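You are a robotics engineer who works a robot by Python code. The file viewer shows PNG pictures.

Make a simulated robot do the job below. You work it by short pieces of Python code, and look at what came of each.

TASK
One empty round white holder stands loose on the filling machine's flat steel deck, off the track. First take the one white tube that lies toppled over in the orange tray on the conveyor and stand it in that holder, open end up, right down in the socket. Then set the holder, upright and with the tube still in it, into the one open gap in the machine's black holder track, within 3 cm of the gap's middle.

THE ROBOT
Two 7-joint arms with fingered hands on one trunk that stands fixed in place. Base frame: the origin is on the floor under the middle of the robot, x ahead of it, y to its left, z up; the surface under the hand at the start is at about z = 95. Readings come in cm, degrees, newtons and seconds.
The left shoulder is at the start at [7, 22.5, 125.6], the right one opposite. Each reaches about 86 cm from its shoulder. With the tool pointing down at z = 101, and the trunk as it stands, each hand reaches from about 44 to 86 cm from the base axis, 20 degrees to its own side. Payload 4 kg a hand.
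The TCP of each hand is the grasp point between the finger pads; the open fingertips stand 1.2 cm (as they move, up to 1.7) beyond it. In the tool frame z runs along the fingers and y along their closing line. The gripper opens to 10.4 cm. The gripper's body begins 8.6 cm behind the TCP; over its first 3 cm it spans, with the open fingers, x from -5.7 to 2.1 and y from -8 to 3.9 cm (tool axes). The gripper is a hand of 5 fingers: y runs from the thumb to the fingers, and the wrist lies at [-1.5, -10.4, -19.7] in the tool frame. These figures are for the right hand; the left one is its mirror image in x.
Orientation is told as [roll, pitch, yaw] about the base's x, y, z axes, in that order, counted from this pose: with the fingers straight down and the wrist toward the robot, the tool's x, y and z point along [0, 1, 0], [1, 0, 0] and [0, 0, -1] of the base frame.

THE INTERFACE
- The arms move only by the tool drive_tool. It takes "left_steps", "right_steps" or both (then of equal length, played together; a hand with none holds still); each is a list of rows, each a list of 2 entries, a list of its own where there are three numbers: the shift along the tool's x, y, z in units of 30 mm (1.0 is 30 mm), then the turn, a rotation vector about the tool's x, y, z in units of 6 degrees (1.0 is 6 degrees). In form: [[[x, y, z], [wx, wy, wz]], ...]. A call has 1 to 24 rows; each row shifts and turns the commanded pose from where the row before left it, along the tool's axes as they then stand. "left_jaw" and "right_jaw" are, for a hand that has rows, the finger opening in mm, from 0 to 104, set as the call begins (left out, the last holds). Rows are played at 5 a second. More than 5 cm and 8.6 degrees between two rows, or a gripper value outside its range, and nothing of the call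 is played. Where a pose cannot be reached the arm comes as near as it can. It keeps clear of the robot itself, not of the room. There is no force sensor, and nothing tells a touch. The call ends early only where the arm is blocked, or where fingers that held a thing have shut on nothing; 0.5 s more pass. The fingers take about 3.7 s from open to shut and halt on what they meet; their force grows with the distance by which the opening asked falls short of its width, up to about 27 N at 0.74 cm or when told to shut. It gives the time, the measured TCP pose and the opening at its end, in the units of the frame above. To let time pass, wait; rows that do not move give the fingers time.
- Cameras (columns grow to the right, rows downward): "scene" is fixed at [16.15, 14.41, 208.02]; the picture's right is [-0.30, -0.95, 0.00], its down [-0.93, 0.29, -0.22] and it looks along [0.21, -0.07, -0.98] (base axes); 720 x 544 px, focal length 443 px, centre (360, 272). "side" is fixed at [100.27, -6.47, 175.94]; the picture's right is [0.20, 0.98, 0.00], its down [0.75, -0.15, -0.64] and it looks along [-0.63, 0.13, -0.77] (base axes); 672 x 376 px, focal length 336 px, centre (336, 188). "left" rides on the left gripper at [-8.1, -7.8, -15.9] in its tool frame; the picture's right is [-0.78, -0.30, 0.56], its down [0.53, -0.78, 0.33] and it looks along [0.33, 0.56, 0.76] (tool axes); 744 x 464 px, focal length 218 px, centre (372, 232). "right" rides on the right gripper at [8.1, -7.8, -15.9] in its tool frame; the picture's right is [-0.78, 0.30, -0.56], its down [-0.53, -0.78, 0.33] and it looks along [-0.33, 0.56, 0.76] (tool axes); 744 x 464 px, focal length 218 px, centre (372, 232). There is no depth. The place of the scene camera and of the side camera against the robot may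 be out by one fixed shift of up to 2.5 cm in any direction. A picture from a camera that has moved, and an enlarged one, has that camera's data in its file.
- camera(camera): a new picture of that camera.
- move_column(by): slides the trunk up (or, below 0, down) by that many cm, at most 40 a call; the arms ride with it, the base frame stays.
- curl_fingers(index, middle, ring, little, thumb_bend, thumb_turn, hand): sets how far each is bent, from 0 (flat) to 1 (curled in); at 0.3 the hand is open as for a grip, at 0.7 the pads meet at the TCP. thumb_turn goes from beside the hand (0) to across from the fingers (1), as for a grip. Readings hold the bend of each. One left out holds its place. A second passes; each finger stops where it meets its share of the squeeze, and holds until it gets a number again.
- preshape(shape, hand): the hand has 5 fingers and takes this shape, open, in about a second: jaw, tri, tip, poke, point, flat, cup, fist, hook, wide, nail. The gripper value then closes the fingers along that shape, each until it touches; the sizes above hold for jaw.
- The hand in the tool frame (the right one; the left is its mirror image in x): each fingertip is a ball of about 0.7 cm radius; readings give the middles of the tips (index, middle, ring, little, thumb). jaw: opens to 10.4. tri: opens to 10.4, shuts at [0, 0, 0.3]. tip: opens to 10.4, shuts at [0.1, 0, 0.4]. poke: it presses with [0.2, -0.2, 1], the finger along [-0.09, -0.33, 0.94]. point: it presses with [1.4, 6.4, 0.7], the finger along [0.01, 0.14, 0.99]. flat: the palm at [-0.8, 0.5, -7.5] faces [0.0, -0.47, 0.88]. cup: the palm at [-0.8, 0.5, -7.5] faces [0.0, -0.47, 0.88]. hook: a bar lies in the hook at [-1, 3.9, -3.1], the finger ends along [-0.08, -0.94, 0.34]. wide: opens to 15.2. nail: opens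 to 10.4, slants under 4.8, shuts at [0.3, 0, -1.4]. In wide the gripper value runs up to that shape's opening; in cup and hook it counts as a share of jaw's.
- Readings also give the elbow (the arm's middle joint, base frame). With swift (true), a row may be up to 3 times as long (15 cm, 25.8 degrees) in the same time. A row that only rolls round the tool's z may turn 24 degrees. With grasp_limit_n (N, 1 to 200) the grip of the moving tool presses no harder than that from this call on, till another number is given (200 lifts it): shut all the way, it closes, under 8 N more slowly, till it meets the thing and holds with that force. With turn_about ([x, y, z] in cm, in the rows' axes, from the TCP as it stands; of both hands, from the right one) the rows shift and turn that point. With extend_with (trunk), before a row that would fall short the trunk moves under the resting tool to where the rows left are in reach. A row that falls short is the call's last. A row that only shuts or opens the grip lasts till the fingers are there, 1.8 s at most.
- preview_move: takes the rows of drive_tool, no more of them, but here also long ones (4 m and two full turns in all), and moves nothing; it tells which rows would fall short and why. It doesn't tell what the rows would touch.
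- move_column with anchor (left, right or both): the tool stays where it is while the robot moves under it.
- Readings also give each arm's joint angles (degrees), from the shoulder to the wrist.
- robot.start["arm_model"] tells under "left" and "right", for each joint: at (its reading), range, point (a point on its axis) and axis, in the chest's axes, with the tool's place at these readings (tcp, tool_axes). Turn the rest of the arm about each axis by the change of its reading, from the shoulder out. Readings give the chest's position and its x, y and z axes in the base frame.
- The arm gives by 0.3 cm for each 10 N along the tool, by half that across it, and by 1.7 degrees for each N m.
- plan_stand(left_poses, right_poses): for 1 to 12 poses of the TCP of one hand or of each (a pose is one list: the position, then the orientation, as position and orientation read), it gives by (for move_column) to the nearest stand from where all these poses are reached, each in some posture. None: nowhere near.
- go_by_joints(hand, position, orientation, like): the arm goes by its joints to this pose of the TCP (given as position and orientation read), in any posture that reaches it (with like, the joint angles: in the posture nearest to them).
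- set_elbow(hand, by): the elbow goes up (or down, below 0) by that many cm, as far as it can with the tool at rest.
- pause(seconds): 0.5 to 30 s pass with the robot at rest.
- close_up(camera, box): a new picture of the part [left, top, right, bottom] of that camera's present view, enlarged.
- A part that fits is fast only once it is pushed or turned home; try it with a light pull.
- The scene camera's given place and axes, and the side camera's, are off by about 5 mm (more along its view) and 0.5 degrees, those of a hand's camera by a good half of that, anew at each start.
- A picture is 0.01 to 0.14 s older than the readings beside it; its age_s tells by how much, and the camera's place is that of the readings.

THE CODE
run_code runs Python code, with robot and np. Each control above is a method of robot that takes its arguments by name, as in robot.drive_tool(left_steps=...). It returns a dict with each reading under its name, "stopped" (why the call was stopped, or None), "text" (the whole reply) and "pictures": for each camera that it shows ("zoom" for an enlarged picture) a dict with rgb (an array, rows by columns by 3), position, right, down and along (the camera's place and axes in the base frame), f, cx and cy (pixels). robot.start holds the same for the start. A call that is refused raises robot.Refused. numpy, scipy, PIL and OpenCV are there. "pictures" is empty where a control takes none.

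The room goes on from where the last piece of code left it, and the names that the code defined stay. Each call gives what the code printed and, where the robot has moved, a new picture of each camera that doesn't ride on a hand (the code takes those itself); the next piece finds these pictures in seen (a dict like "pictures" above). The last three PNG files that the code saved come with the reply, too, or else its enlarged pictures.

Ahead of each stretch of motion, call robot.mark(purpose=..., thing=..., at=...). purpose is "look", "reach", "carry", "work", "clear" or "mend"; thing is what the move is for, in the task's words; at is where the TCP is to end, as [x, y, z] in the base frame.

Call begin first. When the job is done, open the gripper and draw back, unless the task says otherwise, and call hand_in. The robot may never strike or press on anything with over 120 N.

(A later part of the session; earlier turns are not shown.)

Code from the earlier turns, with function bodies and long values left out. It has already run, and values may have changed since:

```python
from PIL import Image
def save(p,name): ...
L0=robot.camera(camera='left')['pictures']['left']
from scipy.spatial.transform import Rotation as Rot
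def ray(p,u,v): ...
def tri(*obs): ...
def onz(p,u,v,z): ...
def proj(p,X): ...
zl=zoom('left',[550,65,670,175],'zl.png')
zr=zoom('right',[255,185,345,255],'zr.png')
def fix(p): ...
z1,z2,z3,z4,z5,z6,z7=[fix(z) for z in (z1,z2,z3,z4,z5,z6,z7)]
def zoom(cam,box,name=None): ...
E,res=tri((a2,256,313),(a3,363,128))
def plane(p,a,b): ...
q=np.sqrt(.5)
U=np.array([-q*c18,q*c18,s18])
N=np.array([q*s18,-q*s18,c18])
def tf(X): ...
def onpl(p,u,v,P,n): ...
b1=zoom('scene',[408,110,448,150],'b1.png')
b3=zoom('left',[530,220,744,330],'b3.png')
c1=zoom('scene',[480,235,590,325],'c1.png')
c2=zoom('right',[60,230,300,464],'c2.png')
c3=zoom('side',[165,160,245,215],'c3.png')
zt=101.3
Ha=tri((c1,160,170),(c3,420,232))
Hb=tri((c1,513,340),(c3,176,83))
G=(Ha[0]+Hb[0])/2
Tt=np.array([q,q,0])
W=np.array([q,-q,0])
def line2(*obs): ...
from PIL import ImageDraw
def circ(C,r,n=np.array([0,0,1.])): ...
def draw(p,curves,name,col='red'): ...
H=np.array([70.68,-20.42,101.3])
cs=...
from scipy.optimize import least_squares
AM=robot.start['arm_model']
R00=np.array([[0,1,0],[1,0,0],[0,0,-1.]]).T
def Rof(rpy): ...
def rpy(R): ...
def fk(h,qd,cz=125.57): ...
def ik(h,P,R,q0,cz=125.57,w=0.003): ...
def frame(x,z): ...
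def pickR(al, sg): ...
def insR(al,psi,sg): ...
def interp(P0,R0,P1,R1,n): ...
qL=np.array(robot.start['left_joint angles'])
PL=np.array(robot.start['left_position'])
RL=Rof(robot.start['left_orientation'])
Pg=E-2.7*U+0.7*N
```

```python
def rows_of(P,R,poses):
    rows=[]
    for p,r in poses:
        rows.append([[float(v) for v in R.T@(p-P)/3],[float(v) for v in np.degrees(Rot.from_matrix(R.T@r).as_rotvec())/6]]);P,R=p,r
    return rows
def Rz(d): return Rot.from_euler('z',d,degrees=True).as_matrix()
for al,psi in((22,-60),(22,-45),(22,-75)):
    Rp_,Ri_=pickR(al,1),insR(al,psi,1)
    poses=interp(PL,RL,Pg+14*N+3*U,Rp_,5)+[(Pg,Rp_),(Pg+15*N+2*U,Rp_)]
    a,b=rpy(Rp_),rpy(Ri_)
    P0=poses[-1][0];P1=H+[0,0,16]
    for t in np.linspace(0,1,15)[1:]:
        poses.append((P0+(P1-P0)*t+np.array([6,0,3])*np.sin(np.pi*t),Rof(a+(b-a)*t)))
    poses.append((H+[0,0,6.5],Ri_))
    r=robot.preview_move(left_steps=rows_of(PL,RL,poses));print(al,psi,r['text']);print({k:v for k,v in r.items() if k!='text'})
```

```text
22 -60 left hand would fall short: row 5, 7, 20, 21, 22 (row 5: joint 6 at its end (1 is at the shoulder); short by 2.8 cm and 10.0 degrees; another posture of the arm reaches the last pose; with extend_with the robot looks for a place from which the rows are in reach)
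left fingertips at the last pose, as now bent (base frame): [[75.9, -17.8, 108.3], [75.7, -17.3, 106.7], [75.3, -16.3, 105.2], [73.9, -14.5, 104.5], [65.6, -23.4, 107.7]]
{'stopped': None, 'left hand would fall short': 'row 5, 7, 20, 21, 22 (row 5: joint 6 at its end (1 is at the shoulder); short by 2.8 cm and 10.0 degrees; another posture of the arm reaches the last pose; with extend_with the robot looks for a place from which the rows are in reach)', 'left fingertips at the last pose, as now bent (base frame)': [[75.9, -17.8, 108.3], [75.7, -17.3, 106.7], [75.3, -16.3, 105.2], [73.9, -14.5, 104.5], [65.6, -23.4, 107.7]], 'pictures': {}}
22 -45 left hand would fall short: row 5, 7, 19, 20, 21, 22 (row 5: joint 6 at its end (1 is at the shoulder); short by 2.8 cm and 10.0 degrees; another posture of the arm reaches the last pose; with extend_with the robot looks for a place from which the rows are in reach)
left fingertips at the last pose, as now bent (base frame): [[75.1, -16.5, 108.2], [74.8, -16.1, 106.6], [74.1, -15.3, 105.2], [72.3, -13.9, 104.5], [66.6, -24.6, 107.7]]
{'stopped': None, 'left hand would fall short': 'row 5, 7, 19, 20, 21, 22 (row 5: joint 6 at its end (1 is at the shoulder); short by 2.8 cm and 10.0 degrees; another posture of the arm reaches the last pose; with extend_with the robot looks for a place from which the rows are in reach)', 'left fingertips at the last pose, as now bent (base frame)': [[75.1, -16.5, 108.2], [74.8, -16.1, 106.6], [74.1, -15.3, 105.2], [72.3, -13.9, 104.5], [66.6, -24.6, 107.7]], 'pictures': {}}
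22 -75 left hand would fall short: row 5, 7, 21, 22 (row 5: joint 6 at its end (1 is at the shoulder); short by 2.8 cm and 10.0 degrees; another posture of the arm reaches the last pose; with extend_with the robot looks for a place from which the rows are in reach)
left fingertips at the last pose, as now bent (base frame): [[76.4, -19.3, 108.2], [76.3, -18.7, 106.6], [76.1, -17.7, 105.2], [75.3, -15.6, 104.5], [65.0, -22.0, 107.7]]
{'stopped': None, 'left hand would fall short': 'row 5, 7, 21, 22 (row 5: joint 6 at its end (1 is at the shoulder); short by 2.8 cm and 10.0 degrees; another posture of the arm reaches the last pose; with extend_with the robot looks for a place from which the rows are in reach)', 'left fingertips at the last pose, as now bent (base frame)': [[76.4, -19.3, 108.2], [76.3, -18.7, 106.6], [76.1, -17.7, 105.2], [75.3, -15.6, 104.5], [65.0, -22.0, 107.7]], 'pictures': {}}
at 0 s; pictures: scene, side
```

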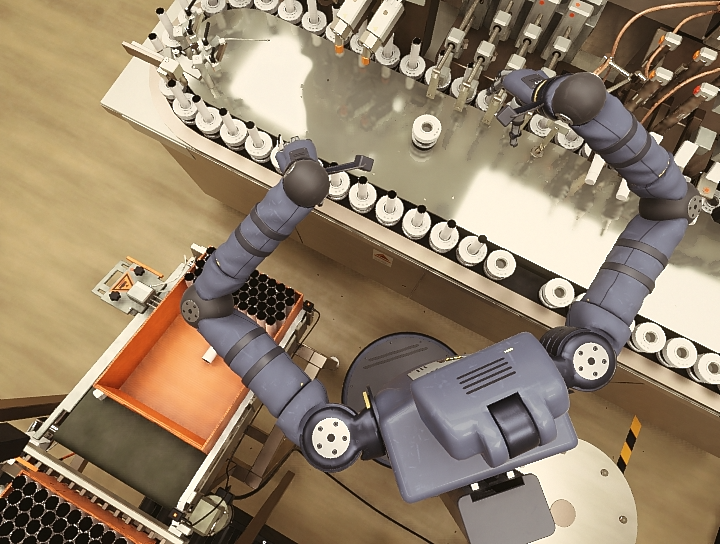

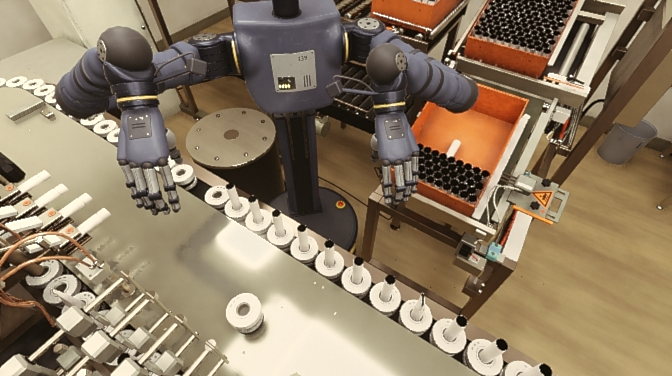

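```python
Pg=E-2.2*U+0.7*N
for al,psi in((25,0),(25,10),(25,20),(20,10)):
    Rp_,Ri_=pickR(al,-1),insR(al,psi,-1)
    poses=interp(PL,RL,Pg+14*N+3*U,Rp_,5)+[(Pg,Rp_),(Pg+15*N+2*U,Rp_)]
    a,b=rpy(Rp_),rpy(Ri_)
    P0=poses[-1][0];P1=H+[0,0,16]
    for t in np.linspace(0,1,15)[1:]:
        poses.append((P0+(P1-P0)*t+np.array([10,6,3])*np.sin(np.pi*t),Rof(a+(b-a)*t)))
    poses.append((H+[0,0,7],Ri_))
    r=robot.preview_move(left_steps=rows_of(PL,RL,poses));print(al,psi,r['text'])
d1=zoom('scene',[0,400,200,544],'d1.png')
d2=zoom('side',[440,0,620,100],'d2.png')
d3=zoom('side',[315,35,465,210],'d3.png')
```

```text
25 0 every row is in reach
left fingertips at the last pose, as now bent (base frame): [[70.6, -26.1, 107.6], [71.4, -26.2, 109.1], [71.8, -26.3, 110.9], [70.7, -26.0, 113.0], [70.8, -14.4, 108.2]]
25 10 every row is in reach
left fingertips at the last pose, as now bent (base frame): [[71.7, -26.0, 107.6], [72.5, -26.0, 109.1], [72.8, -26.0, 110.9], [71.7, -25.9, 113.0], [69.8, -14.4, 108.2]]
25 20 every row is in reach
left fingertips at the last pose, as now bent (base frame): [[72.6, -25.7, 107.7], [73.4, -25.5, 109.2], [73.8, -25.5, 110.9], [72.7, -25.6, 113.0], [68.8, -14.7, 108.2]]
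20 10 every row is in reach
left fingertips at the last pose, as now bent (base frame): [[71.7, -26.0, 107.7], [72.4, -26.0, 109.2], [72.6, -26.0, 111.0], [71.3, -26.0, 113.0], [69.8, -14.4, 108.2]]
at 0 s; pictures: scene, side, d1.png, d2.png, d3.png
```

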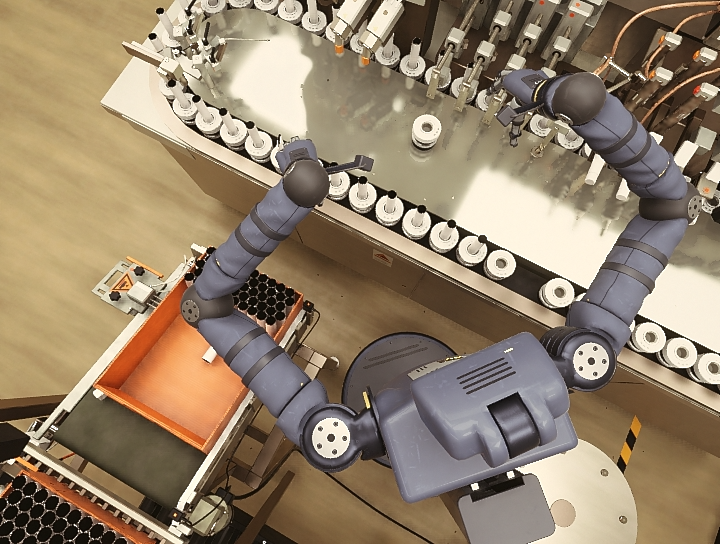

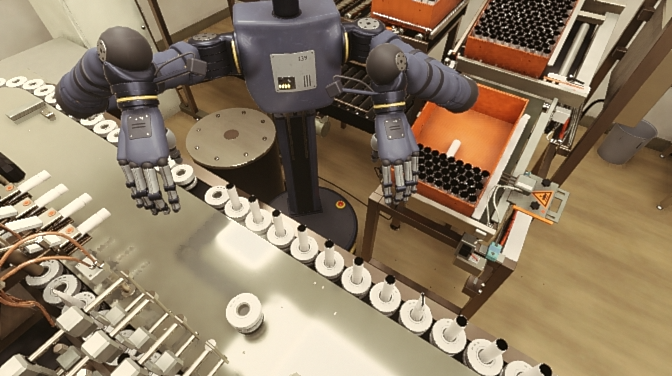

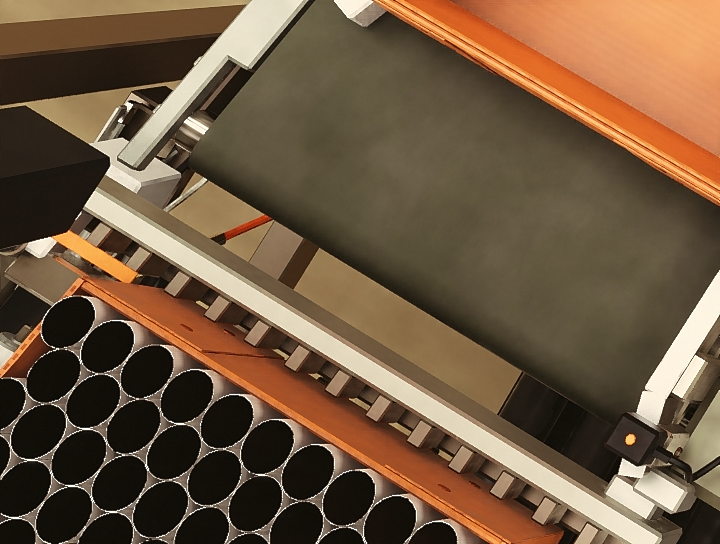

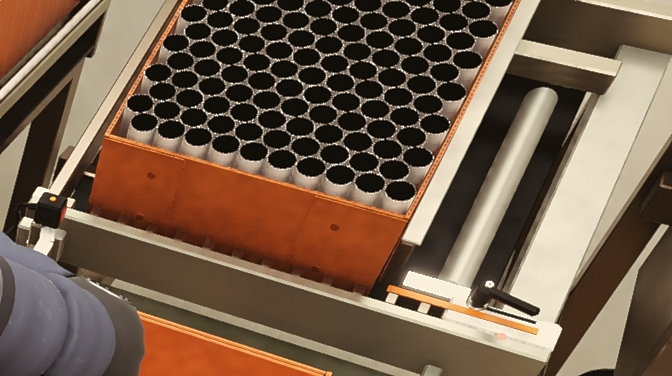

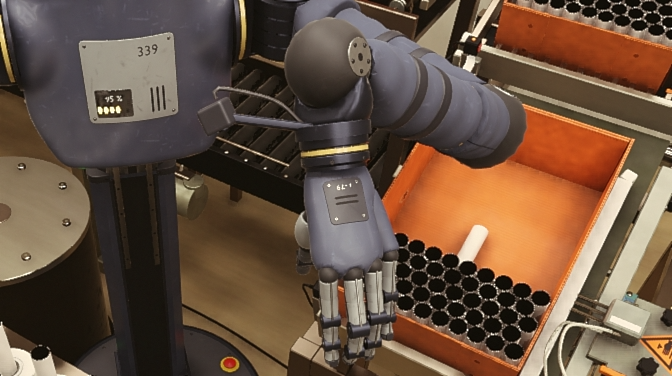

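```python
print('sensor',tri((d1,630,439),(d2,53,198)))
print('tray2 corners',tri((d1,80,279),(d2,410,218)),tri((d1,563,533),(d2,105,135)))
print('bar end',tri((d1,660,540),(d2,36,200)))
sc=fix(seen['scene']);sd=fix(seen['side'])
print('left cam',proj(sc,L0['position']),proj(d3,L0['position']))
for cz in (125.57,132,136,140):
    x=qL.copy();P,R=PL+[0,0,cz-125.57],RL;Rp_=pickR(25,-1)
    print(cz)
    for ez in (-12,-6,0,6):
        rg=np.array(AM['left']['range'])
        def f(x):
            p,r,pts=fk('left',x,cz);return np.r_[p-Pg,20*Rot.from_matrix(r@Rp_.T).as_rotvec(),0.1*(pts[3][2]-cz-ez)]
        s=least_squares(f,[73,118,-94,140,42,-58,89],bounds=(rg[:,0],rg[:,1]));print('  ',s.x.round(0),round(np.linalg.norm(s.fun[:6]),2),fk('left',s.x,cz)[2][3])
```

```text
sensor (array([  1.77,  55.86, 115.35]), array([0.06, 0.06]))
tray2 corners (array([ 18.09,  79.01, 119.63]), array([0.05, 0.05])) (array([ -0.31,  59.24, 119.57]), array([1.16, 1.16]))
bar end (array([ -4.  ,  57.31, 111.87]), array([0.29, 0.29]))
left cam [360.13 164.73] [220.89 130.46]
125.57
   [ 124.  130. -123.  141.   43.  -79.   63.] 0.0 [ -8.75  49.   113.57]
   [ 108.  124. -115.  141.   44.  -71.   72.] 0.0 [ -8.94  50.86 119.57]
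   [  88.  120. -103.  141.   43.  -63.   81.] 0.0 [ -8.05  51.96 125.57]
   [ 65. 119. -88. 141.  41. -55.  91.] 0.0 [ -6.07  52.29 131.57]
132
   [ 122.  130. -136.  137.   31.  -68.   68.] 0.0 [ -9.5   48.54 120.  ]
   [ 107.  122. -130.  137.   30.  -62.   80.] 0.0 [ -8.18  51.27 126.  ]
   [  86.  115. -117.  137.   27.  -56.   93.] 0.0 [ -5.57  53.1  132.  ]
   [ 54. 112. -94. 137.  22. -50. 108.] 0.0 [ -1.49  53.9  138.  ]
136
   [ 122.  129. -144.  133.   24.  -63.   72.] 0.0 [ -9.18  48.74 124.  ]
   [ 108.  119. -139.  133.   22.  -57.   86.] 0.0 [ -6.82  51.95 130.  ]
   [  84.  110. -124.  133.   17.  -52.  103.] 0.0 [ -2.89  54.07 136.  ]
   [ 35. 106. -85. 133.  10. -49. 123.] 0.0 [  3.02  54.78 142.  ]
140
   [ 106.  113. -147.  128.   13.  -52.   98.] 0.17 [ -4.12  53.25 134.97]
   [ 106.  112. -147.  128.   12.  -52.   99.] 0.03 [ -3.68  53.45 135.29]
   [  78.  103. -128.  128.    8.  -50.  116.] 0.0 [  0.94  55.02 140.  ]
   [-13. 104. -49. 128.  -1. -49. 142.] 0.0 [  9.75  54.9  146.  ]
at 0 s; pictures: none, as the robot has not moved
```

```python
last=dict(robot.start)
def upd(r):
    last.update({k:v for k,v in r.items() if k not in('pictures','text')});return r
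def pose(h): return np.array(last[h+'_position'],float),Rof(last[h+'_orientation'])
def show(h):
    print('t',last['time'],'stopped',last.get('stopped'))
    for k in('position','orientation','grip_width','bend','fingertips','joint angles','elbow'): print(' ',k,last.get(h+'_'+k))
    print('  chest',last['chest position'])
def ease(n,k=0.3):
    t=(np.arange(n)+.5)/n;v=np.minimum(1,np.minimum(t,1-t)/k+0.15);return np.cumsum(v)/v.sum()
def bez(ps,t):
    ps=[np.array(p,float) for p in ps]
    while len(ps)>1: ps=[a+(b-a)*t for a,b in zip(ps,ps[1:])]
    return ps[0]
def curve(ps,R0,R1,n,r0=0,r1=1,euler=False):
    ts=np.linspace(0,1,200);X=np.array([bez(ps,t) for t in ts]);s=np.r_[0,np.cumsum(np.linalg.norm(np.diff(X,axis=0),axis=1))]+1e-9*ts;s/=s[-1]
    rv=Rot.from_matrix(R1@R0.T).as_rotvec();out=[]
    for e in ease(n):
        w=np.clip((e-r0)/(r1-r0),0,1)
        R=Rof(rpy(R0)+(rpy(R1)-rpy(R0))*w) if euler else Rot.from_rotvec(rv*w).as_matrix()@R0
        out.append((bez(ps,np.interp(e,s,ts)),R))
    return out
def go(h,poses,jaw=None,**kw):
    P,R=pose(h);a={h+'_steps':rows_of(P,R,poses)}
    if jaw is not None:a[h+'_jaw']=jaw
    r=upd(robot.drive_tool(**a,**kw));show(h);print('  err',pose(h)[0]-poses[-1][0]);return r
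def cam(c,name=None):
    p=robot.camera(camera=c)['pictures'][c]
    if c in('scene','side'):p=fix(p)
    if name:save(p,name)
    return p
AL=23
Rp_=pickR(AL,-1);Ppre=Pg+6*N+1.5*U
robot.mark(purpose='reach',thing='the toppled white tube in the orange tray',at=[float(v) for v in Pg])
upd(robot.move_column(by=12))
upd(robot.preshape(shape='tri',hand='left'));show('left')
P,R=pose('left');ps=curve([P,Ppre+[2,-2,20],Ppre],R,Rp_,18,0,0.85)
rows=rows_of(P,R,ps);print(np.linalg.norm(np.array(rows),axis=2).max(0)*[3,6])
pv=robot.preview_move(left_steps=rows);print(pv['text'])
if 'every row is in reach' in pv['text']:
    go('left',ps,jaw=50)
    L1=cam('left','l1.png');e1=zoom('scene',[160,290,300,400],'e1.png');e2=zoom('side',[400,90,520,180],'e2.png')
```

```text
t 2.9 stopped None
  position [56.57, 12.87, 133.36]
  orientation [0.0, 0.0, 0.0]
  grip_width 10.23
  bend [0.31, 0.3, 0.93, 0.92, 0.3, 0.97]
  fingertips [[-0.8, 5.88, 0.22], [0.94, 5.9, 0.37], [2.48, -0.68, -5.31], [3.69, -0.92, -5.53], [0.01, -5.86, 0.24]]
  joint angles [85.6, 31.9, -55.6, 103.2, 57.7, -105.1, 56.2]
  elbow [35.81, 38.25, 136.42]
  chest [0.05, -0.02, 137.48]
[3.77 3.77]
every row is in reach
left fingertips at the last pose, as now bent (base frame): [[36.2, 50.3, 106.4], [35.0, 51.5, 106.2], [28.9, 48.3, 111.7], [27.8, 49.0, 111.9], [27.3, 42.6, 106.5]]
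t 7.0 stopped None
  position [31.45, 46.7, 106.62]
  orientation [-5.2, 0.1, 44.8]
  grip_width 4.91
  bend [0.51, 0.51, 0.95, 0.96, 0.51, 1.0]
  fingertips [[-0.91, 3.17, 0.38], [0.82, 3.25, 0.36], [2.51, -0.69, -5.54], [3.6, -0.8, -6.2], [-0.02, -3.26, 0.23]]
  joint angles [57.9, 110.9, -94.3, 138.0, 25.7, -54.1, 104.3]
  elbow [-1.58, 54.3, 142.52]
  chest [-0.01, 0.03, 137.48]
  err [ 0.06 -0.03 -0.02]
at 7 s; pictures: scene, side, l1.png, e1.png, e2.png
```

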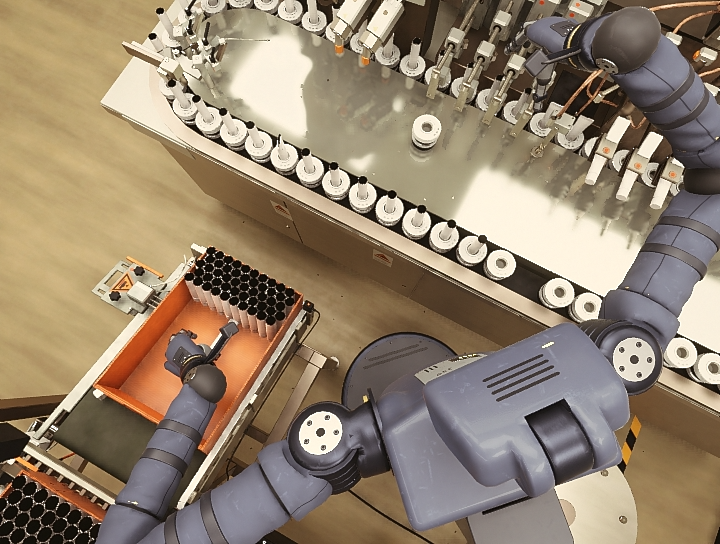

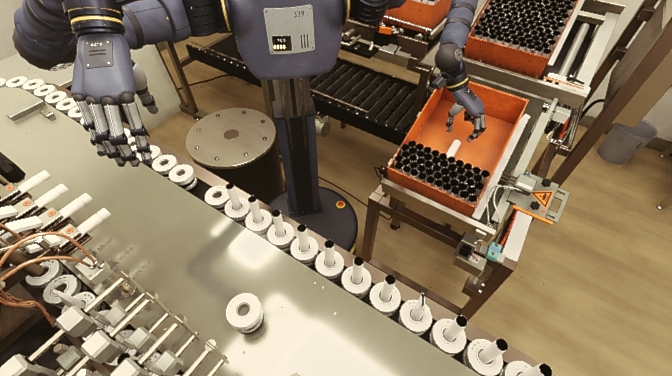

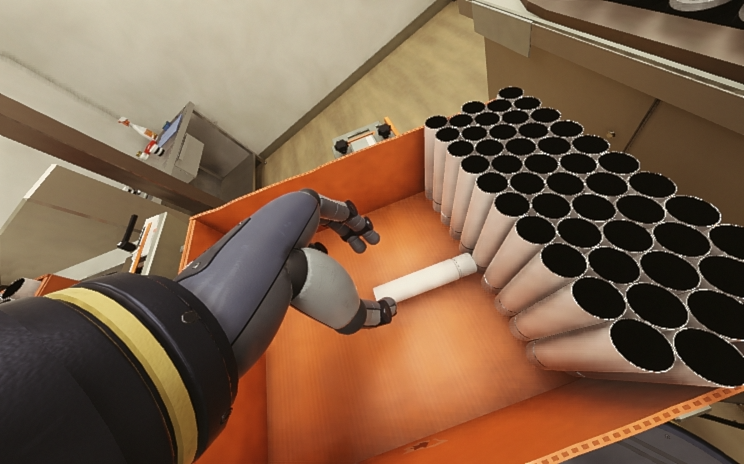

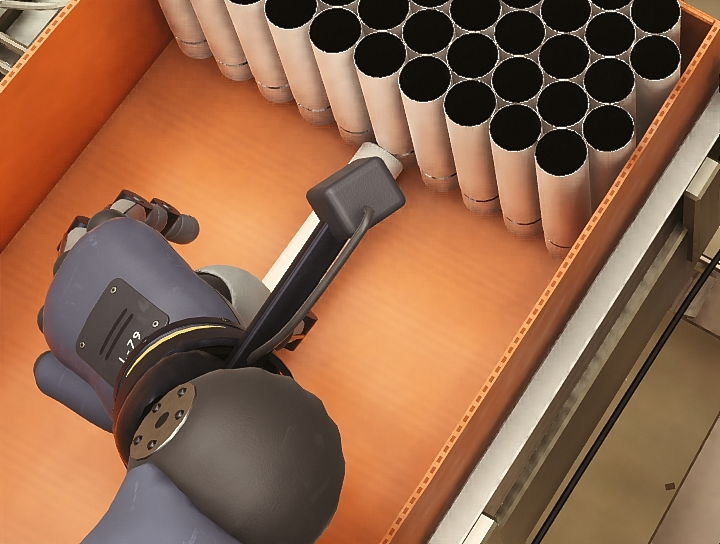

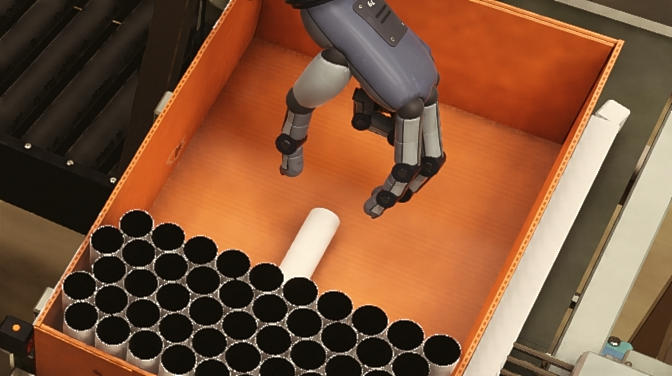

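```python
def tips(h):
    P,R=pose(h);return P+np.array(last[h+'_fingertips'])@R.T
def balls(p,X,r=.7):
    out=[]
    for x in X:
        n=x-p['position'];out.append(circ(x,r,n/np.linalg.norm(n)))
    return out
def tube(p,A,B,r=1.2):
    a=(B-A)/np.linalg.norm(B-A);s=np.cross(a,A-p['position']);s*=r/np.linalg.norm(s)
    return [circ(A,r,a),circ(B,r,a),np.array([A+s,B+s]),np.array([A-s,B-s])]
f1=zoom('left',[335,200,495,330]);f2=zoom('side',[430,110,490,165]);f3=zoom('scene',[175,310,255,370])
for p,n in((f1,'f1.png'),(f2,'f2.png'),(f3,'f3.png')): draw(p,tube(p,E,E-11.4*U)+balls(p,tips('left')),n,'lime')
```

```text
at 7 s; pictures: f1.png, f2.png, f3.png
```

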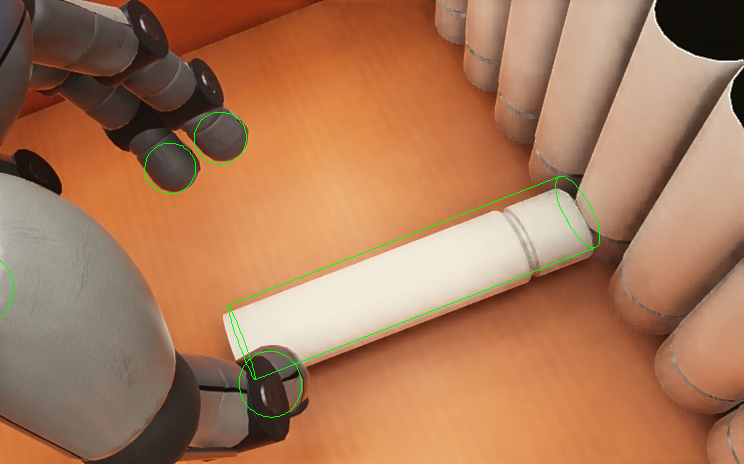

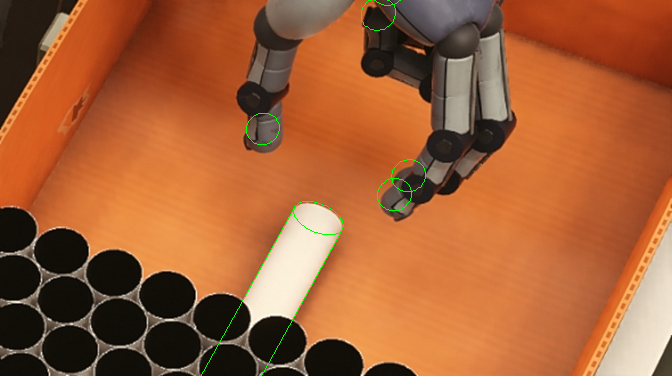

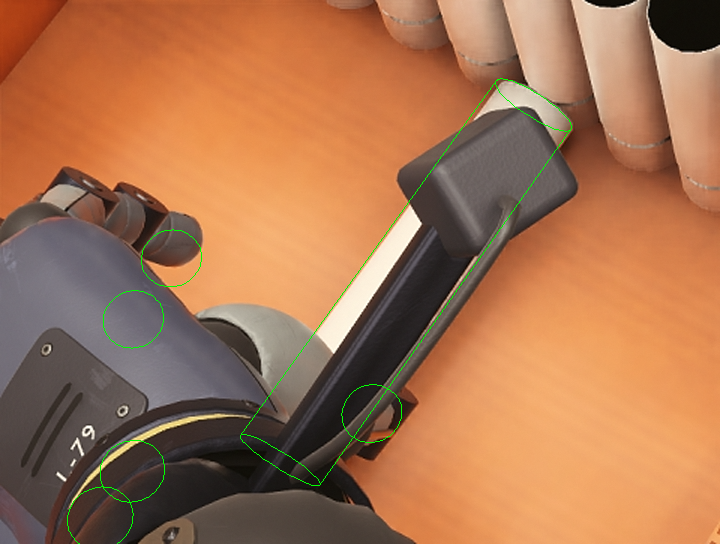

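```python
ti=tri((f2,396,204),(f3,173,238));dl=tips('left')[0]-ti[0];print(ti,dl)
E2=E+np.array([-0.38,0.08,np.clip(dl[2],-.15,.15)]);print(E2,proj(f1,E2),proj(f1,E2-11.4*U))
Pg=E2-2.6*U-0.03*N-Rp_@np.array([-0.05,0,0.36])
robot.mark(purpose='reach',thing='the toppled white tube in the orange tray',at=[float(v) for v in Pg])
P,R=pose('left')
go('left',curve([P,Pg+3*N,Pg],R,Rp_,6),jaw=40)
upd(robot.drive_tool(left_steps=[[[0,0,0],[0,0,0]]],left_jaw=0,grasp_limit_n=9));show('left')
g1=zoom('left',[320,190,520,340],'g1.png');g2=zoom('side',[430,115,490,165],'g2.png')
```

```text
(array([ 34.85,  48.15, 106.22]), array([0.01, 0.01])) [-0.49  0.12  0.09]
[ 29.08  48.75 100.58] [233.71 351.93] [570.69 221.38]
t 8.4 stopped None
  position [30.78, 47.17, 100.13]
  orientation [-4.8, 0.1, 45.2]
  grip_width 3.88
  bend [0.55, 0.55, 0.95, 0.96, 0.56, 1.0]
  fingertips [[-0.77, 2.71, 0.4], [0.91, 2.7, 0.38], [2.49, -0.74, -5.59], [3.74, -0.84, -6.23], [0.02, -2.7, 0.36]]
  joint angles [55.3, 103.3, -104.5, 131.5, 10.6, -52.2, 116.9]
  elbow [2.21, 55.0, 140.34]
  chest [0.01, 0.02, 137.48]
  err [0.02 0.1  0.03]
t 10.3 stopped None
  position [30.77, 47.17, 100.15]
  orientation [-4.8, 0.1, 45.2]
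  grip_width 1.95
  bend [0.63, 0.63, 0.98, 0.99, 0.63, 1.0]
  fingertips [[-0.75, 1.64, 0.44], [0.92, 1.53, 0.38], [2.53, -0.67, -6.01], [3.6, -0.75, -6.62], [-0.16, -1.71, 0.31]]
  joint angles [55.3, 103.3, -104.4, 131.5, 10.7, -52.2, 116.9]
  elbow [2.21, 55.0, 140.34]
  chest [-0.0, 0.02, 137.48]
at 10 s; pictures: scene, side, g1.png, g2.png
```

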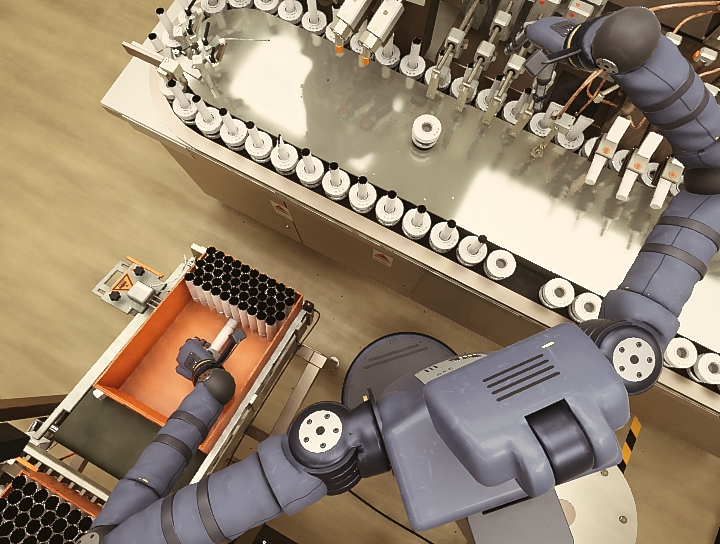

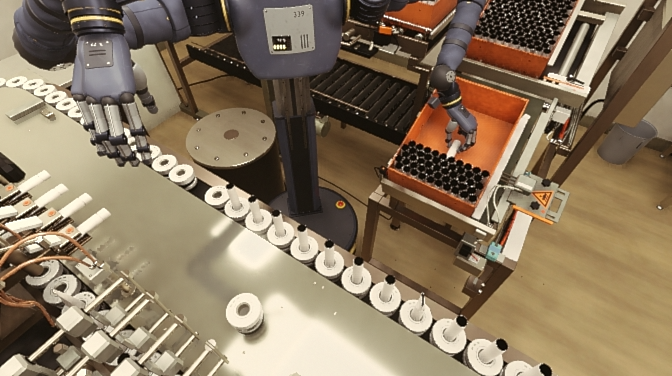

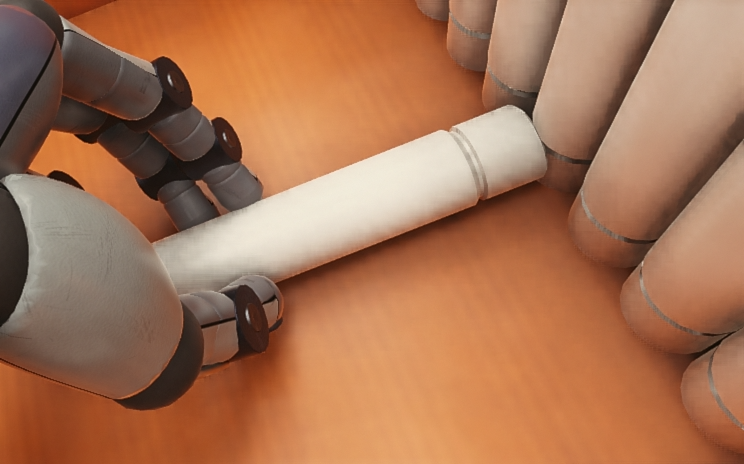

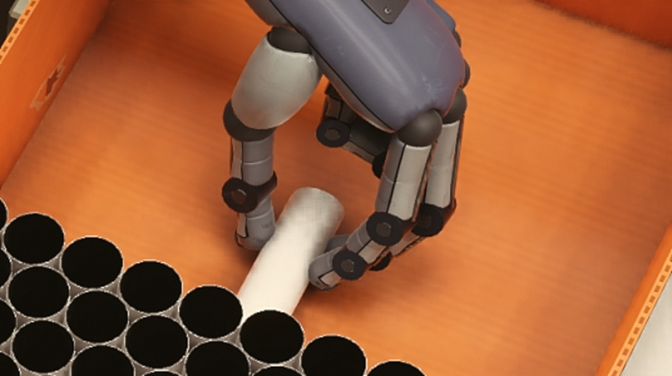

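```python
P,R=pose('left');Pgr,Rgr=P,R
robot.mark(purpose='carry',thing='the white tube, to the empty holder on the deck',at=[70.6,-20.4,108.0])
go('left',curve([P,P+2*U+2.5*N,P+2*U+8*N,P+1.0*U+15*N],R,Rp_,9))
h1=zoom('left',[320,190,520,340],'h1.png');h2=zoom('side',[410,70,530,170],'h2.png');h3=zoom('scene',[160,280,270,380],'h3.png')
```

```text
t 12.5 stopped None
  position [33.21, 44.65, 114.72]
  orientation [-4.9, 0.1, 45.1]
  grip_width 1.83
  bend [0.64, 0.63, 1.0, 1.0, 0.63, 1.0]
  fingertips [[-0.8, 1.55, 0.3], [0.92, 1.53, 0.38], [2.55, -0.4, -6.52], [3.73, -0.52, -7.09], [0.1, -1.79, 0.31]]
  joint angles [60.8, 113.1, -76.2, 143.7, 46.7, -65.5, 93.6]
  elbow [-2.73, 53.46, 143.62]
  chest [0.01, 0.02, 137.44]
  err [-0.17  0.09 -0.  ]
at 13 s; pictures: scene, side, h1.png, h2.png, h3.png
```

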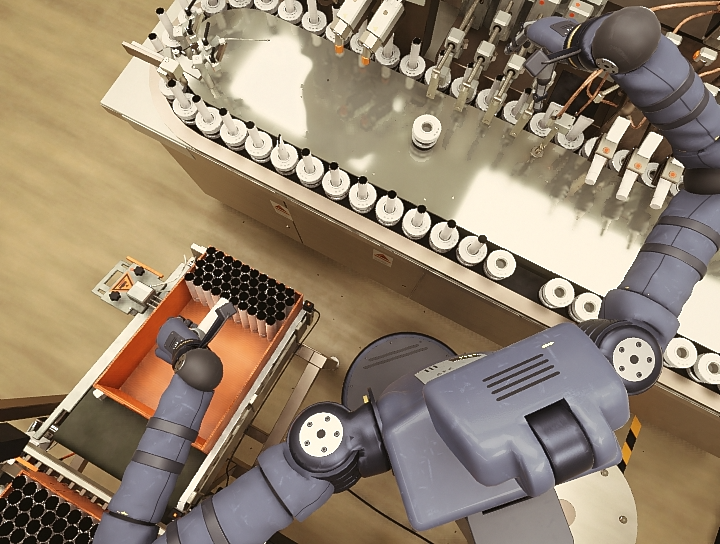

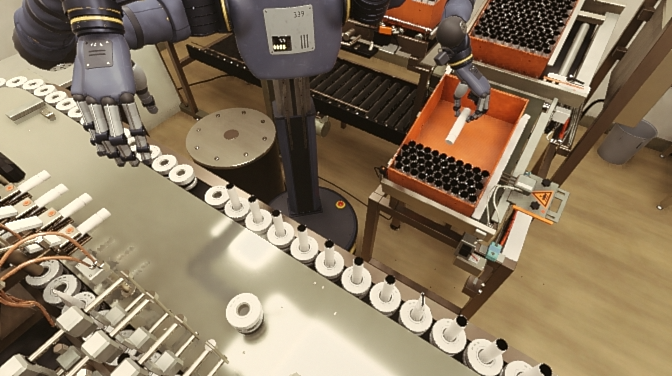

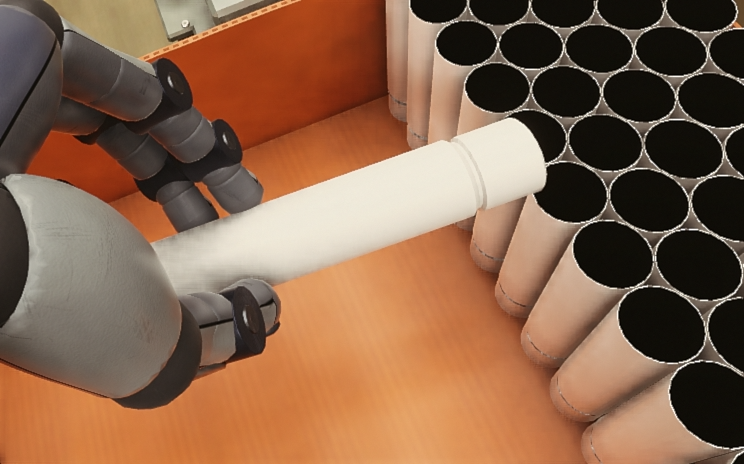

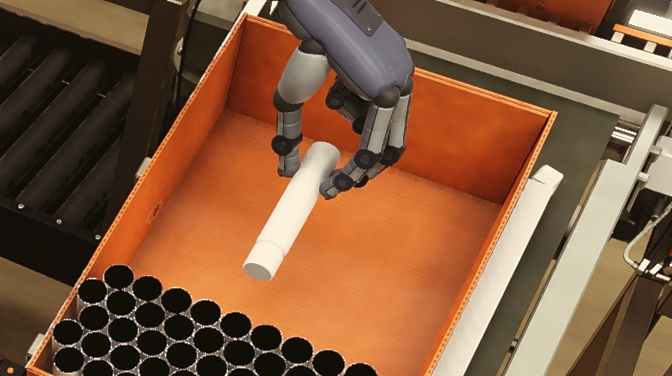

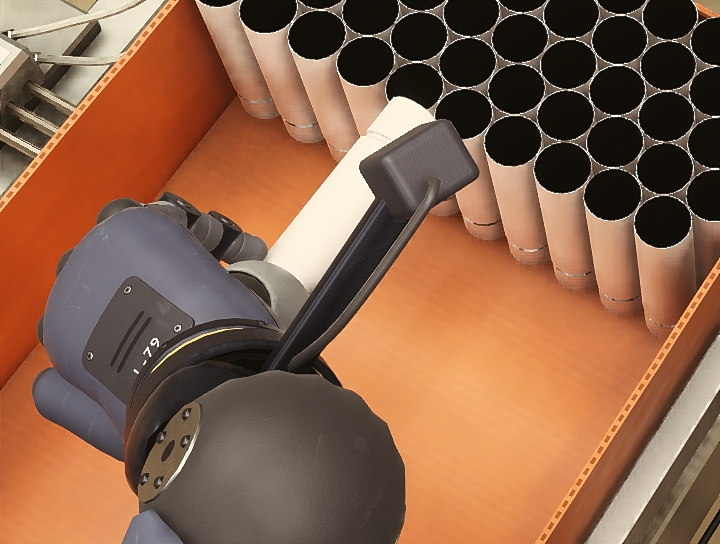

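```python
def shifted(p,d):
    p=dict(p);p['position']=np.array(p['position'])+d;return p
def fit_tube(obs,A0,B0,r=None):
    # obs: list of (pic,[(u,v),...]) silhouette pixels
    a0=(B0-A0)/np.linalg.norm(B0-A0);e1=np.cross(a0,[.3,.5,.1]);e1/=np.linalg.norm(e1);e2=np.cross(a0,e1)
    def un(x): return A0+x[0]*e1+x[1]*e2,B0+x[2]*e1+x[3]*e2
    def f(x):
        A,B=un(x);a=B-A;o_=[]
        for p,px in obs:
            for u,v in px:
                o,d=ray(p,u,v);n=np.cross(a,d);n/=np.linalg.norm(n);o_.append(abs((A-o)@n)-(r or x[4]))
        return np.r_[o_,1e-3*x[:4],1e-3*(x[4]-1.2)]
    s=least_squares(f,[0,0,0,0,1.2]);return (*un(s.x),s.x[4],s.fun[:-5])
P,R=pose('left')
h2s,h3s=shifted(h2,dl),shifted(h3,dl)
A0=P+R@(Rgr.T@(E2-Pgr));B0=A0-11.4*U
A,B,r,res=fit_tube([(h1,[(157,241),(262,204),(445,140),(281,282),(470,216)]),(h2s,[(310,147),(257,238),(339,160),(286,252)]),(h3s,[(267,250),(360,140)])],A0,B0)
print(A,B,r,res,(A-B)/np.linalg.norm(A-B));print('tool',R.T@(A-P),R.T@(B-P),'before',R.T@(A0-P),R.T@(B0-P))
print(proj(h2s,B),proj(h2s,A))
draw(h1,tube(h1,A,B,r)+balls(h1,tips('left')),'o1.png','lime');draw(h2s,tube(h2s,A,B,r)+balls(h2s,tips('left')),'o2.png','lime')
```

```text
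[ 31.54  46.19 115.27] [ 38.93  38.48 111.24] 1.1307422816515924 [-0.02  0.01  0.05 -0.01 -0.04  0.03  0.02  0.03  0.03  0.   -0.1 ] [-0.65  0.68  0.35]
tool [ 2.22 -0.09 -0.74] [-8.08 -0.32  4.18] before [ 2.27 -0.07 -0.62] [-8.23 -0.08  3.82]
[256.04 271.58] [325.29 152.26]
at 13 s; pictures: o1.png, o2.png
```

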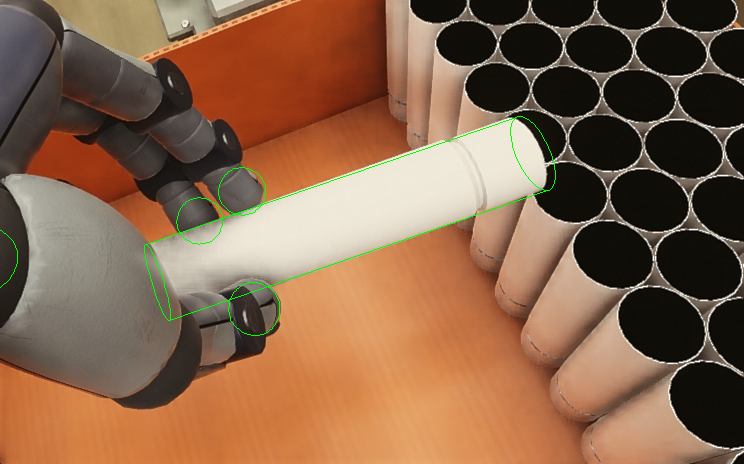

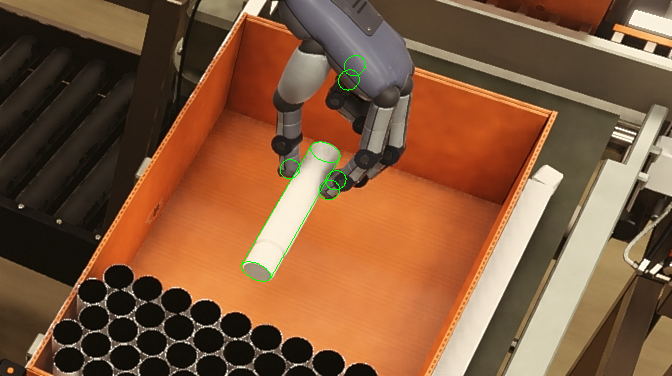

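```python
At,Bt=R.T@(A-P),R.T@(B-P)
def align(Rn,at):
    a=Rn@at;a/=np.linalg.norm(a);c=np.cross(a,[0,0,1.]);s=np.linalg.norm(c)
    return Rot.from_rotvec(c/s*np.arcsin(s)).as_matrix()@Rn
Ri_=align(insR(25.5,8,-1),At-Bt);P1=H+[0,0,2.5]-Ri_@Bt;print(rpy(Ri_),P1)
ps=curve([P,P+[10,0,12],[66,22,124],P1+[0,8,10],P1],R,Ri_,24,0.03,0.92,euler=True)
x=np.array(last['left_joint angles'])
ok=True
for p,r_ in ps:
    x,e=ik('left',p,r_,x,137.45);b=p+r_@Bt;c=p+r_@[-8.1,-7.8,-15.9]
    print(p.round(0),'B',b.round(0),'N',tf(b).round(0),'W',round((b-G)@W),'cam',c.round(0),round((c-G)@W),x.round(0),round(e,1))
rows=rows_of(P,R,ps);print(np.linalg.norm(np.array(rows),axis=2).max(0)*[3,6])
pv=robot.preview_move(left_steps=rows);print(pv['text'])
```

```text
[ 64.44  -1.2  -82.  ] [ 70.41 -20.59 112.9 ]
[ 34.  45. 115.] B [ 40.  38. 112.] N [-10.  -0.  15.] W -41 cam [ 33.  34. 132.] -43 [ 61. 112. -74. 143.  49. -67.  92.] 0.0
[ 35.  44. 117.] B [ 41.  38. 113.] N [-11.   1.  17.] W -40 cam [ 34.  34. 133.] -42 [ 62. 110. -71. 142.  52. -70.  91.] 0.0
[ 37.  44. 118.] B [ 42.  37. 114.] N [-12.   1.  18.] W -39 cam [ 36.  33. 134.] -40 [ 63. 106. -67. 139.  56. -73.  85.] 0.0
[ 39.  43. 119.] B [ 43.  36. 115.] N [-13.   1.  20.] W -37 cam [ 37.  32. 135.] -38 [ 65. 100. -63. 137.  58. -79.  79.] 0.0
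[ 41.  41. 121.] B [ 45.  34. 116.] N [-16.   1.  21.] W -34 cam [ 39.  29. 136.] -35 [ 67.  92. -61. 134.  58. -85.  72.] 0.0
[ 45.  39. 122.] B [ 47.  32. 117.] N [-18.   0.  23.] W -31 cam [ 41.  26. 136.] -32 [ 70.  82. -60. 130.  57. -92.  65.] 0.0
[ 48.  36. 122.] B [ 49.  29. 117.] N [-22.  -0.  24.] W -27 cam [ 43.  23. 136.] -28 [ 73.  72. -61. 126.  55. -96.  59.] 0.0
[ 50.  32. 123.] B [ 51.  26. 117.] N [-25.  -1.  25.] W -24 cam [ 44.  19. 136.] -24 [ 76.  64. -64. 123.  52. -98.  53.] 0.0
[ 53.  29. 123.] B [ 53.  22. 117.] N [-28.  -2.  26.] W -21 cam [ 45.  16. 135.] -21 [ 78.  56. -67. 119.  49. -99.  47.] 0.0
[ 56.  25. 123.] B [ 55.  19. 116.] N [-32.  -3.  27.] W -17 cam [ 46.  12. 135.] -18 [ 80.  49. -69. 115.  46. -98.  42.] 0.0
[ 58.  21. 123.] B [ 56.  16. 116.] N [-35.  -4.  28.] W -14 cam [ 47.   9. 134.] -16 [ 82.  43. -72. 112.  43. -96.  36.] 0.0
[ 60.  17. 123.] B [ 58.  13. 115.] N [-39.  -5.  28.] W -10 cam [ 47.   6. 132.] -13 [ 83.  37. -75. 108.  40. -92.  31.] 0.0
[ 62.  13. 123.] B [ 60.  10. 115.] N [-42.  -6.  29.] W -7 cam [ 47.   3. 131.] -11 [ 83.  31. -78. 104.  37. -88.  26.] 0.0
[ 64.   9. 122.] B [ 61.   7. 114.] N [-45.  -7.  29.] W -3 cam [ 47.   1. 129.] -9 [ 84.  26. -81. 100.  35. -84.  22.] 0.0
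[ 65.   5. 122.] B [ 63.   3. 113.] N [-49.  -9.  29.] W 0 cam [ 48.  -1. 128.] -7 [ 84.  22. -83.  96.  32. -78.  18.] 0.0
[ 66.   1. 121.] B [ 65.  -0. 112.] N [-53. -10.  30.] W 4 cam [ 48.  -3. 126.] -6 [ 84.  17. -85.  92.  28. -72.  14.] 0.0
[ 68.  -3. 120.] B [ 66.  -4. 112.] N [-57. -11.  30.] W 7 cam [ 49.  -5. 124.] -4 [ 83.  13. -88.  88.  25. -65.  10.] 0.0
[ 69.  -7. 119.] B [ 68.  -8. 110.] N [-61. -13.  30.] W 11 cam [ 49.  -7. 121.] -2 [ 82.   9. -90.  82.  22. -57.   7.] 0.0
[ 69. -11. 118.] B [ 69. -11. 109.] N [-64. -14.  30.] W 15 cam [ 50.  -8. 119.] -1 [ 81.   5. -92.  77.  18. -48.   5.] 0.0
[ 70. -14. 117.] B [ 70. -14. 108.] N [-67. -16.  30.] W 18 cam [ 51. -10. 117.] 1 [ 79.   2. -93.  72.  14. -41.   4.] 0.0
[ 70. -17. 116.] B [ 70. -17. 107.] N [-70. -17.  29.] W 20 cam [ 51. -12. 115.] 3 [ 77.  -2. -94.  66.  11. -38.   5.] 0.0
[ 70. -19. 115.] B [ 71. -19. 106.] N [-71. -18.  29.] W 21 cam [ 52. -14. 114.] 4 [ 76.  -6. -94.  60.  10. -36.   5.] 0.0
[ 70. -20. 114.] B [ 71. -20. 105.] N [-72. -19.  28.] W 22 cam [ 52. -15. 113.] 5 [ 75.  -9. -94.  56.   9. -35.   6.] 0.0
[ 70. -21. 113.] B [ 71. -20. 104.] N [-73. -20.  27.] W 22 cam [ 52. -15. 112.] 5 [ 74. -10. -94.  54.   8. -34.   6.] 0.0
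[4.43 8.64]
every row is in reach
left fingertips at the last pose, as now bent (base frame): [[70.6, -22.3, 112.1], [71.4, -22.3, 113.6], [65.6, -21.0, 118.0], [65.6, -20.8, 119.3], [70.5, -19.0, 112.8]]
at 13 s; pictures: scene, side
```

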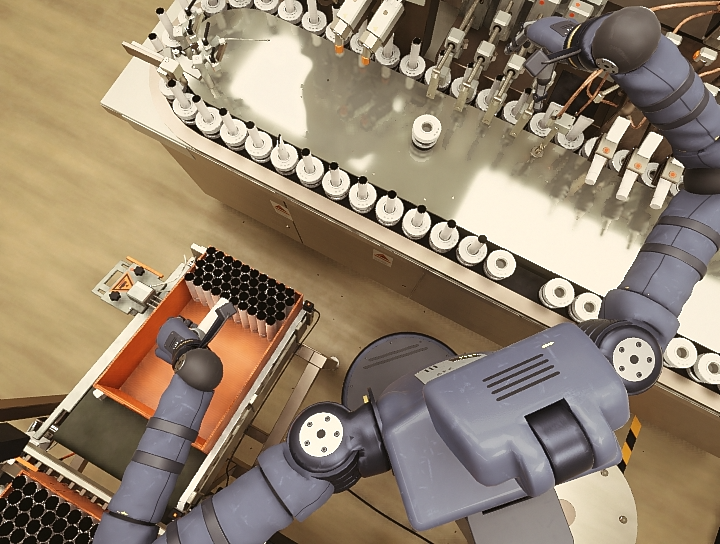

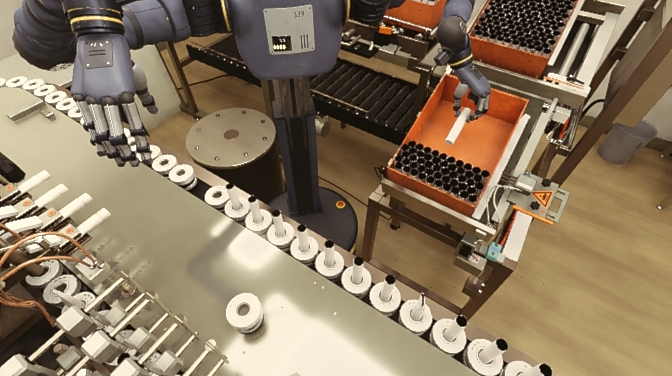

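```python
P1=H+[0,0,2.0]-Ri_@Bt
ps=curve([P,P+[10,0,12],[66,22,124],P1+[0,8,10],P1],R,Ri_,24,0.0,0.97,euler=True)
robot.mark(purpose='carry',thing='the white tube, to the empty holder on the deck',at=[float(v) for v in P1+[0,0,-4.3]])
go('left',ps)
i1=zoom('left',[340,180,560,320],'i1.png');i2=zoom('side',[195,255,295,340],'i2.png')
rr=cam('right');c=proj(rr,H+[0,0,6]);print(c);i3=zoom('right',[c[0]-48,c[1]-32,c[0]+48,c[1]+32],'i3.png')
i4=zoom('scene',[395,85,475,155])
```

```text
t 17.8 stopped None
  position [70.57, -20.9, 112.32]
  orientation [65.0, -1.0, -82.2]
  grip_width 1.83
  bend [0.64, 0.63, 1.0, 1.0, 0.63, 1.0]
  fingertips [[-0.92, 1.48, 0.41], [0.92, 1.53, 0.38], [2.55, -0.4, -6.52], [3.73, -0.52, -7.09], [0.04, -1.67, 0.29]]
  joint angles [72.2, -11.3, -92.5, 52.0, 5.5, -32.9, 5.0]
  elbow [37.3, 14.0, 127.68]
  chest [0.11, -0.13, 137.59]
  err [ 0.16 -0.31 -0.08]
[291.94 225.78]
at 18 s; pictures: scene, side, i1.png, i2.png, i3.png
```

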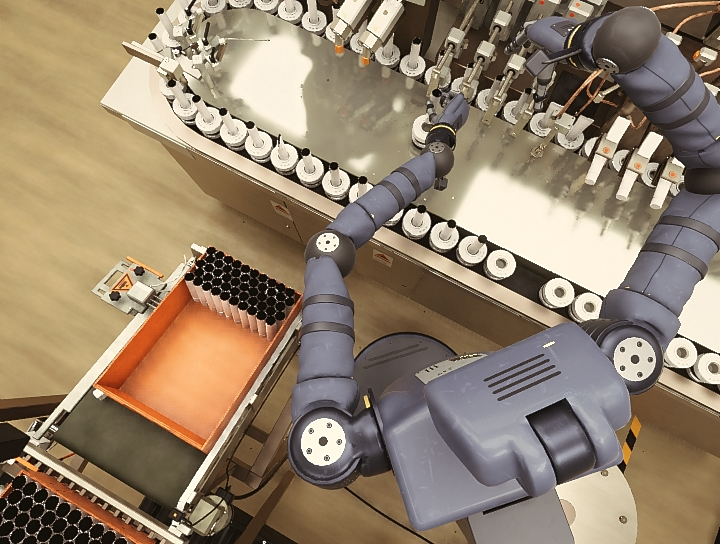

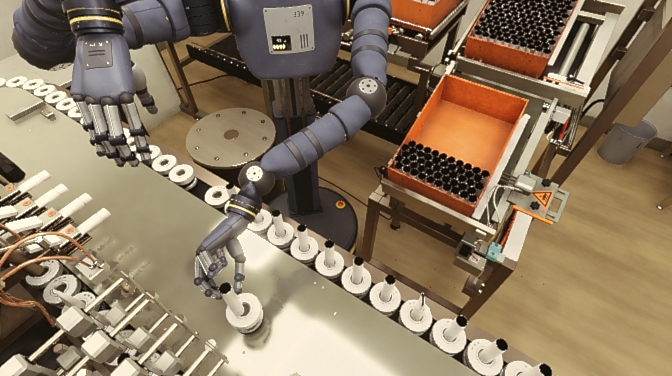

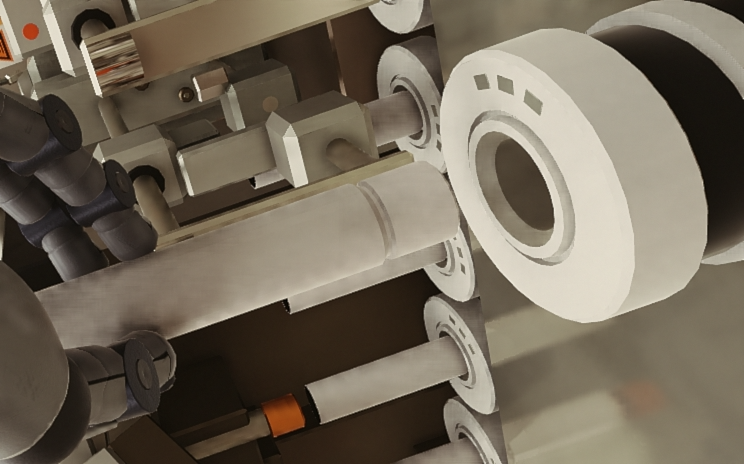

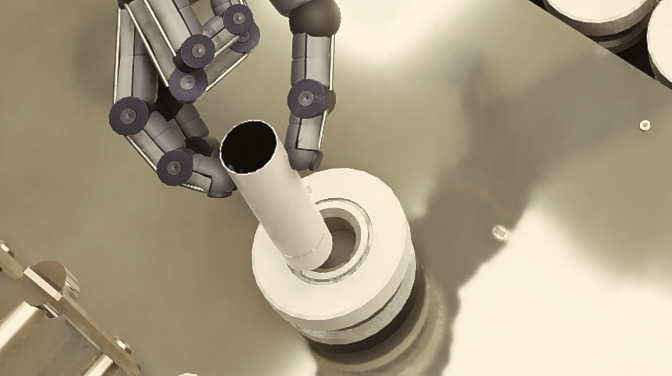

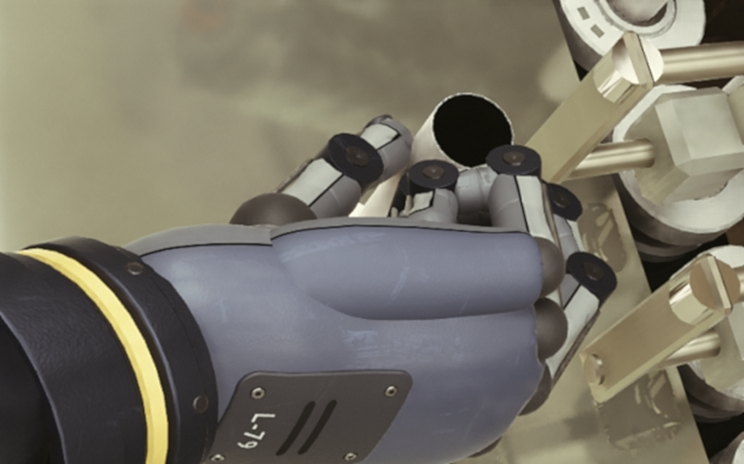

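```python
P,R=pose('left');A,B=P+R@At,P+R@Bt;print(A,B)
j1=zoom('left',[430,185,530,280]);j2=zoom('side',[210,278,276,330])
hc=lambda H:[circ(H,3.55),circ(H,1.6),circ(H,2.1),circ(H+[0,0,-1.9],3.7)]
draw(j1,tube(j1,A,B,1.15)+hc(H),'o1.png','lime');draw(j2,tube(j2,A,B,1.15)+hc(H),'o2.png','lime');save(j2,'j2.png')
print(tri((i2,248.5,147),(i3,473,130)))
```

```text
[ 70.82 -20.74 114.64] [ 70.92 -20.68 103.23]
(array([ 71.52, -20.92, 114.44]), array([0.07, 0.07]))
at 18 s; pictures: o1.png, o2.png, j2.png
```

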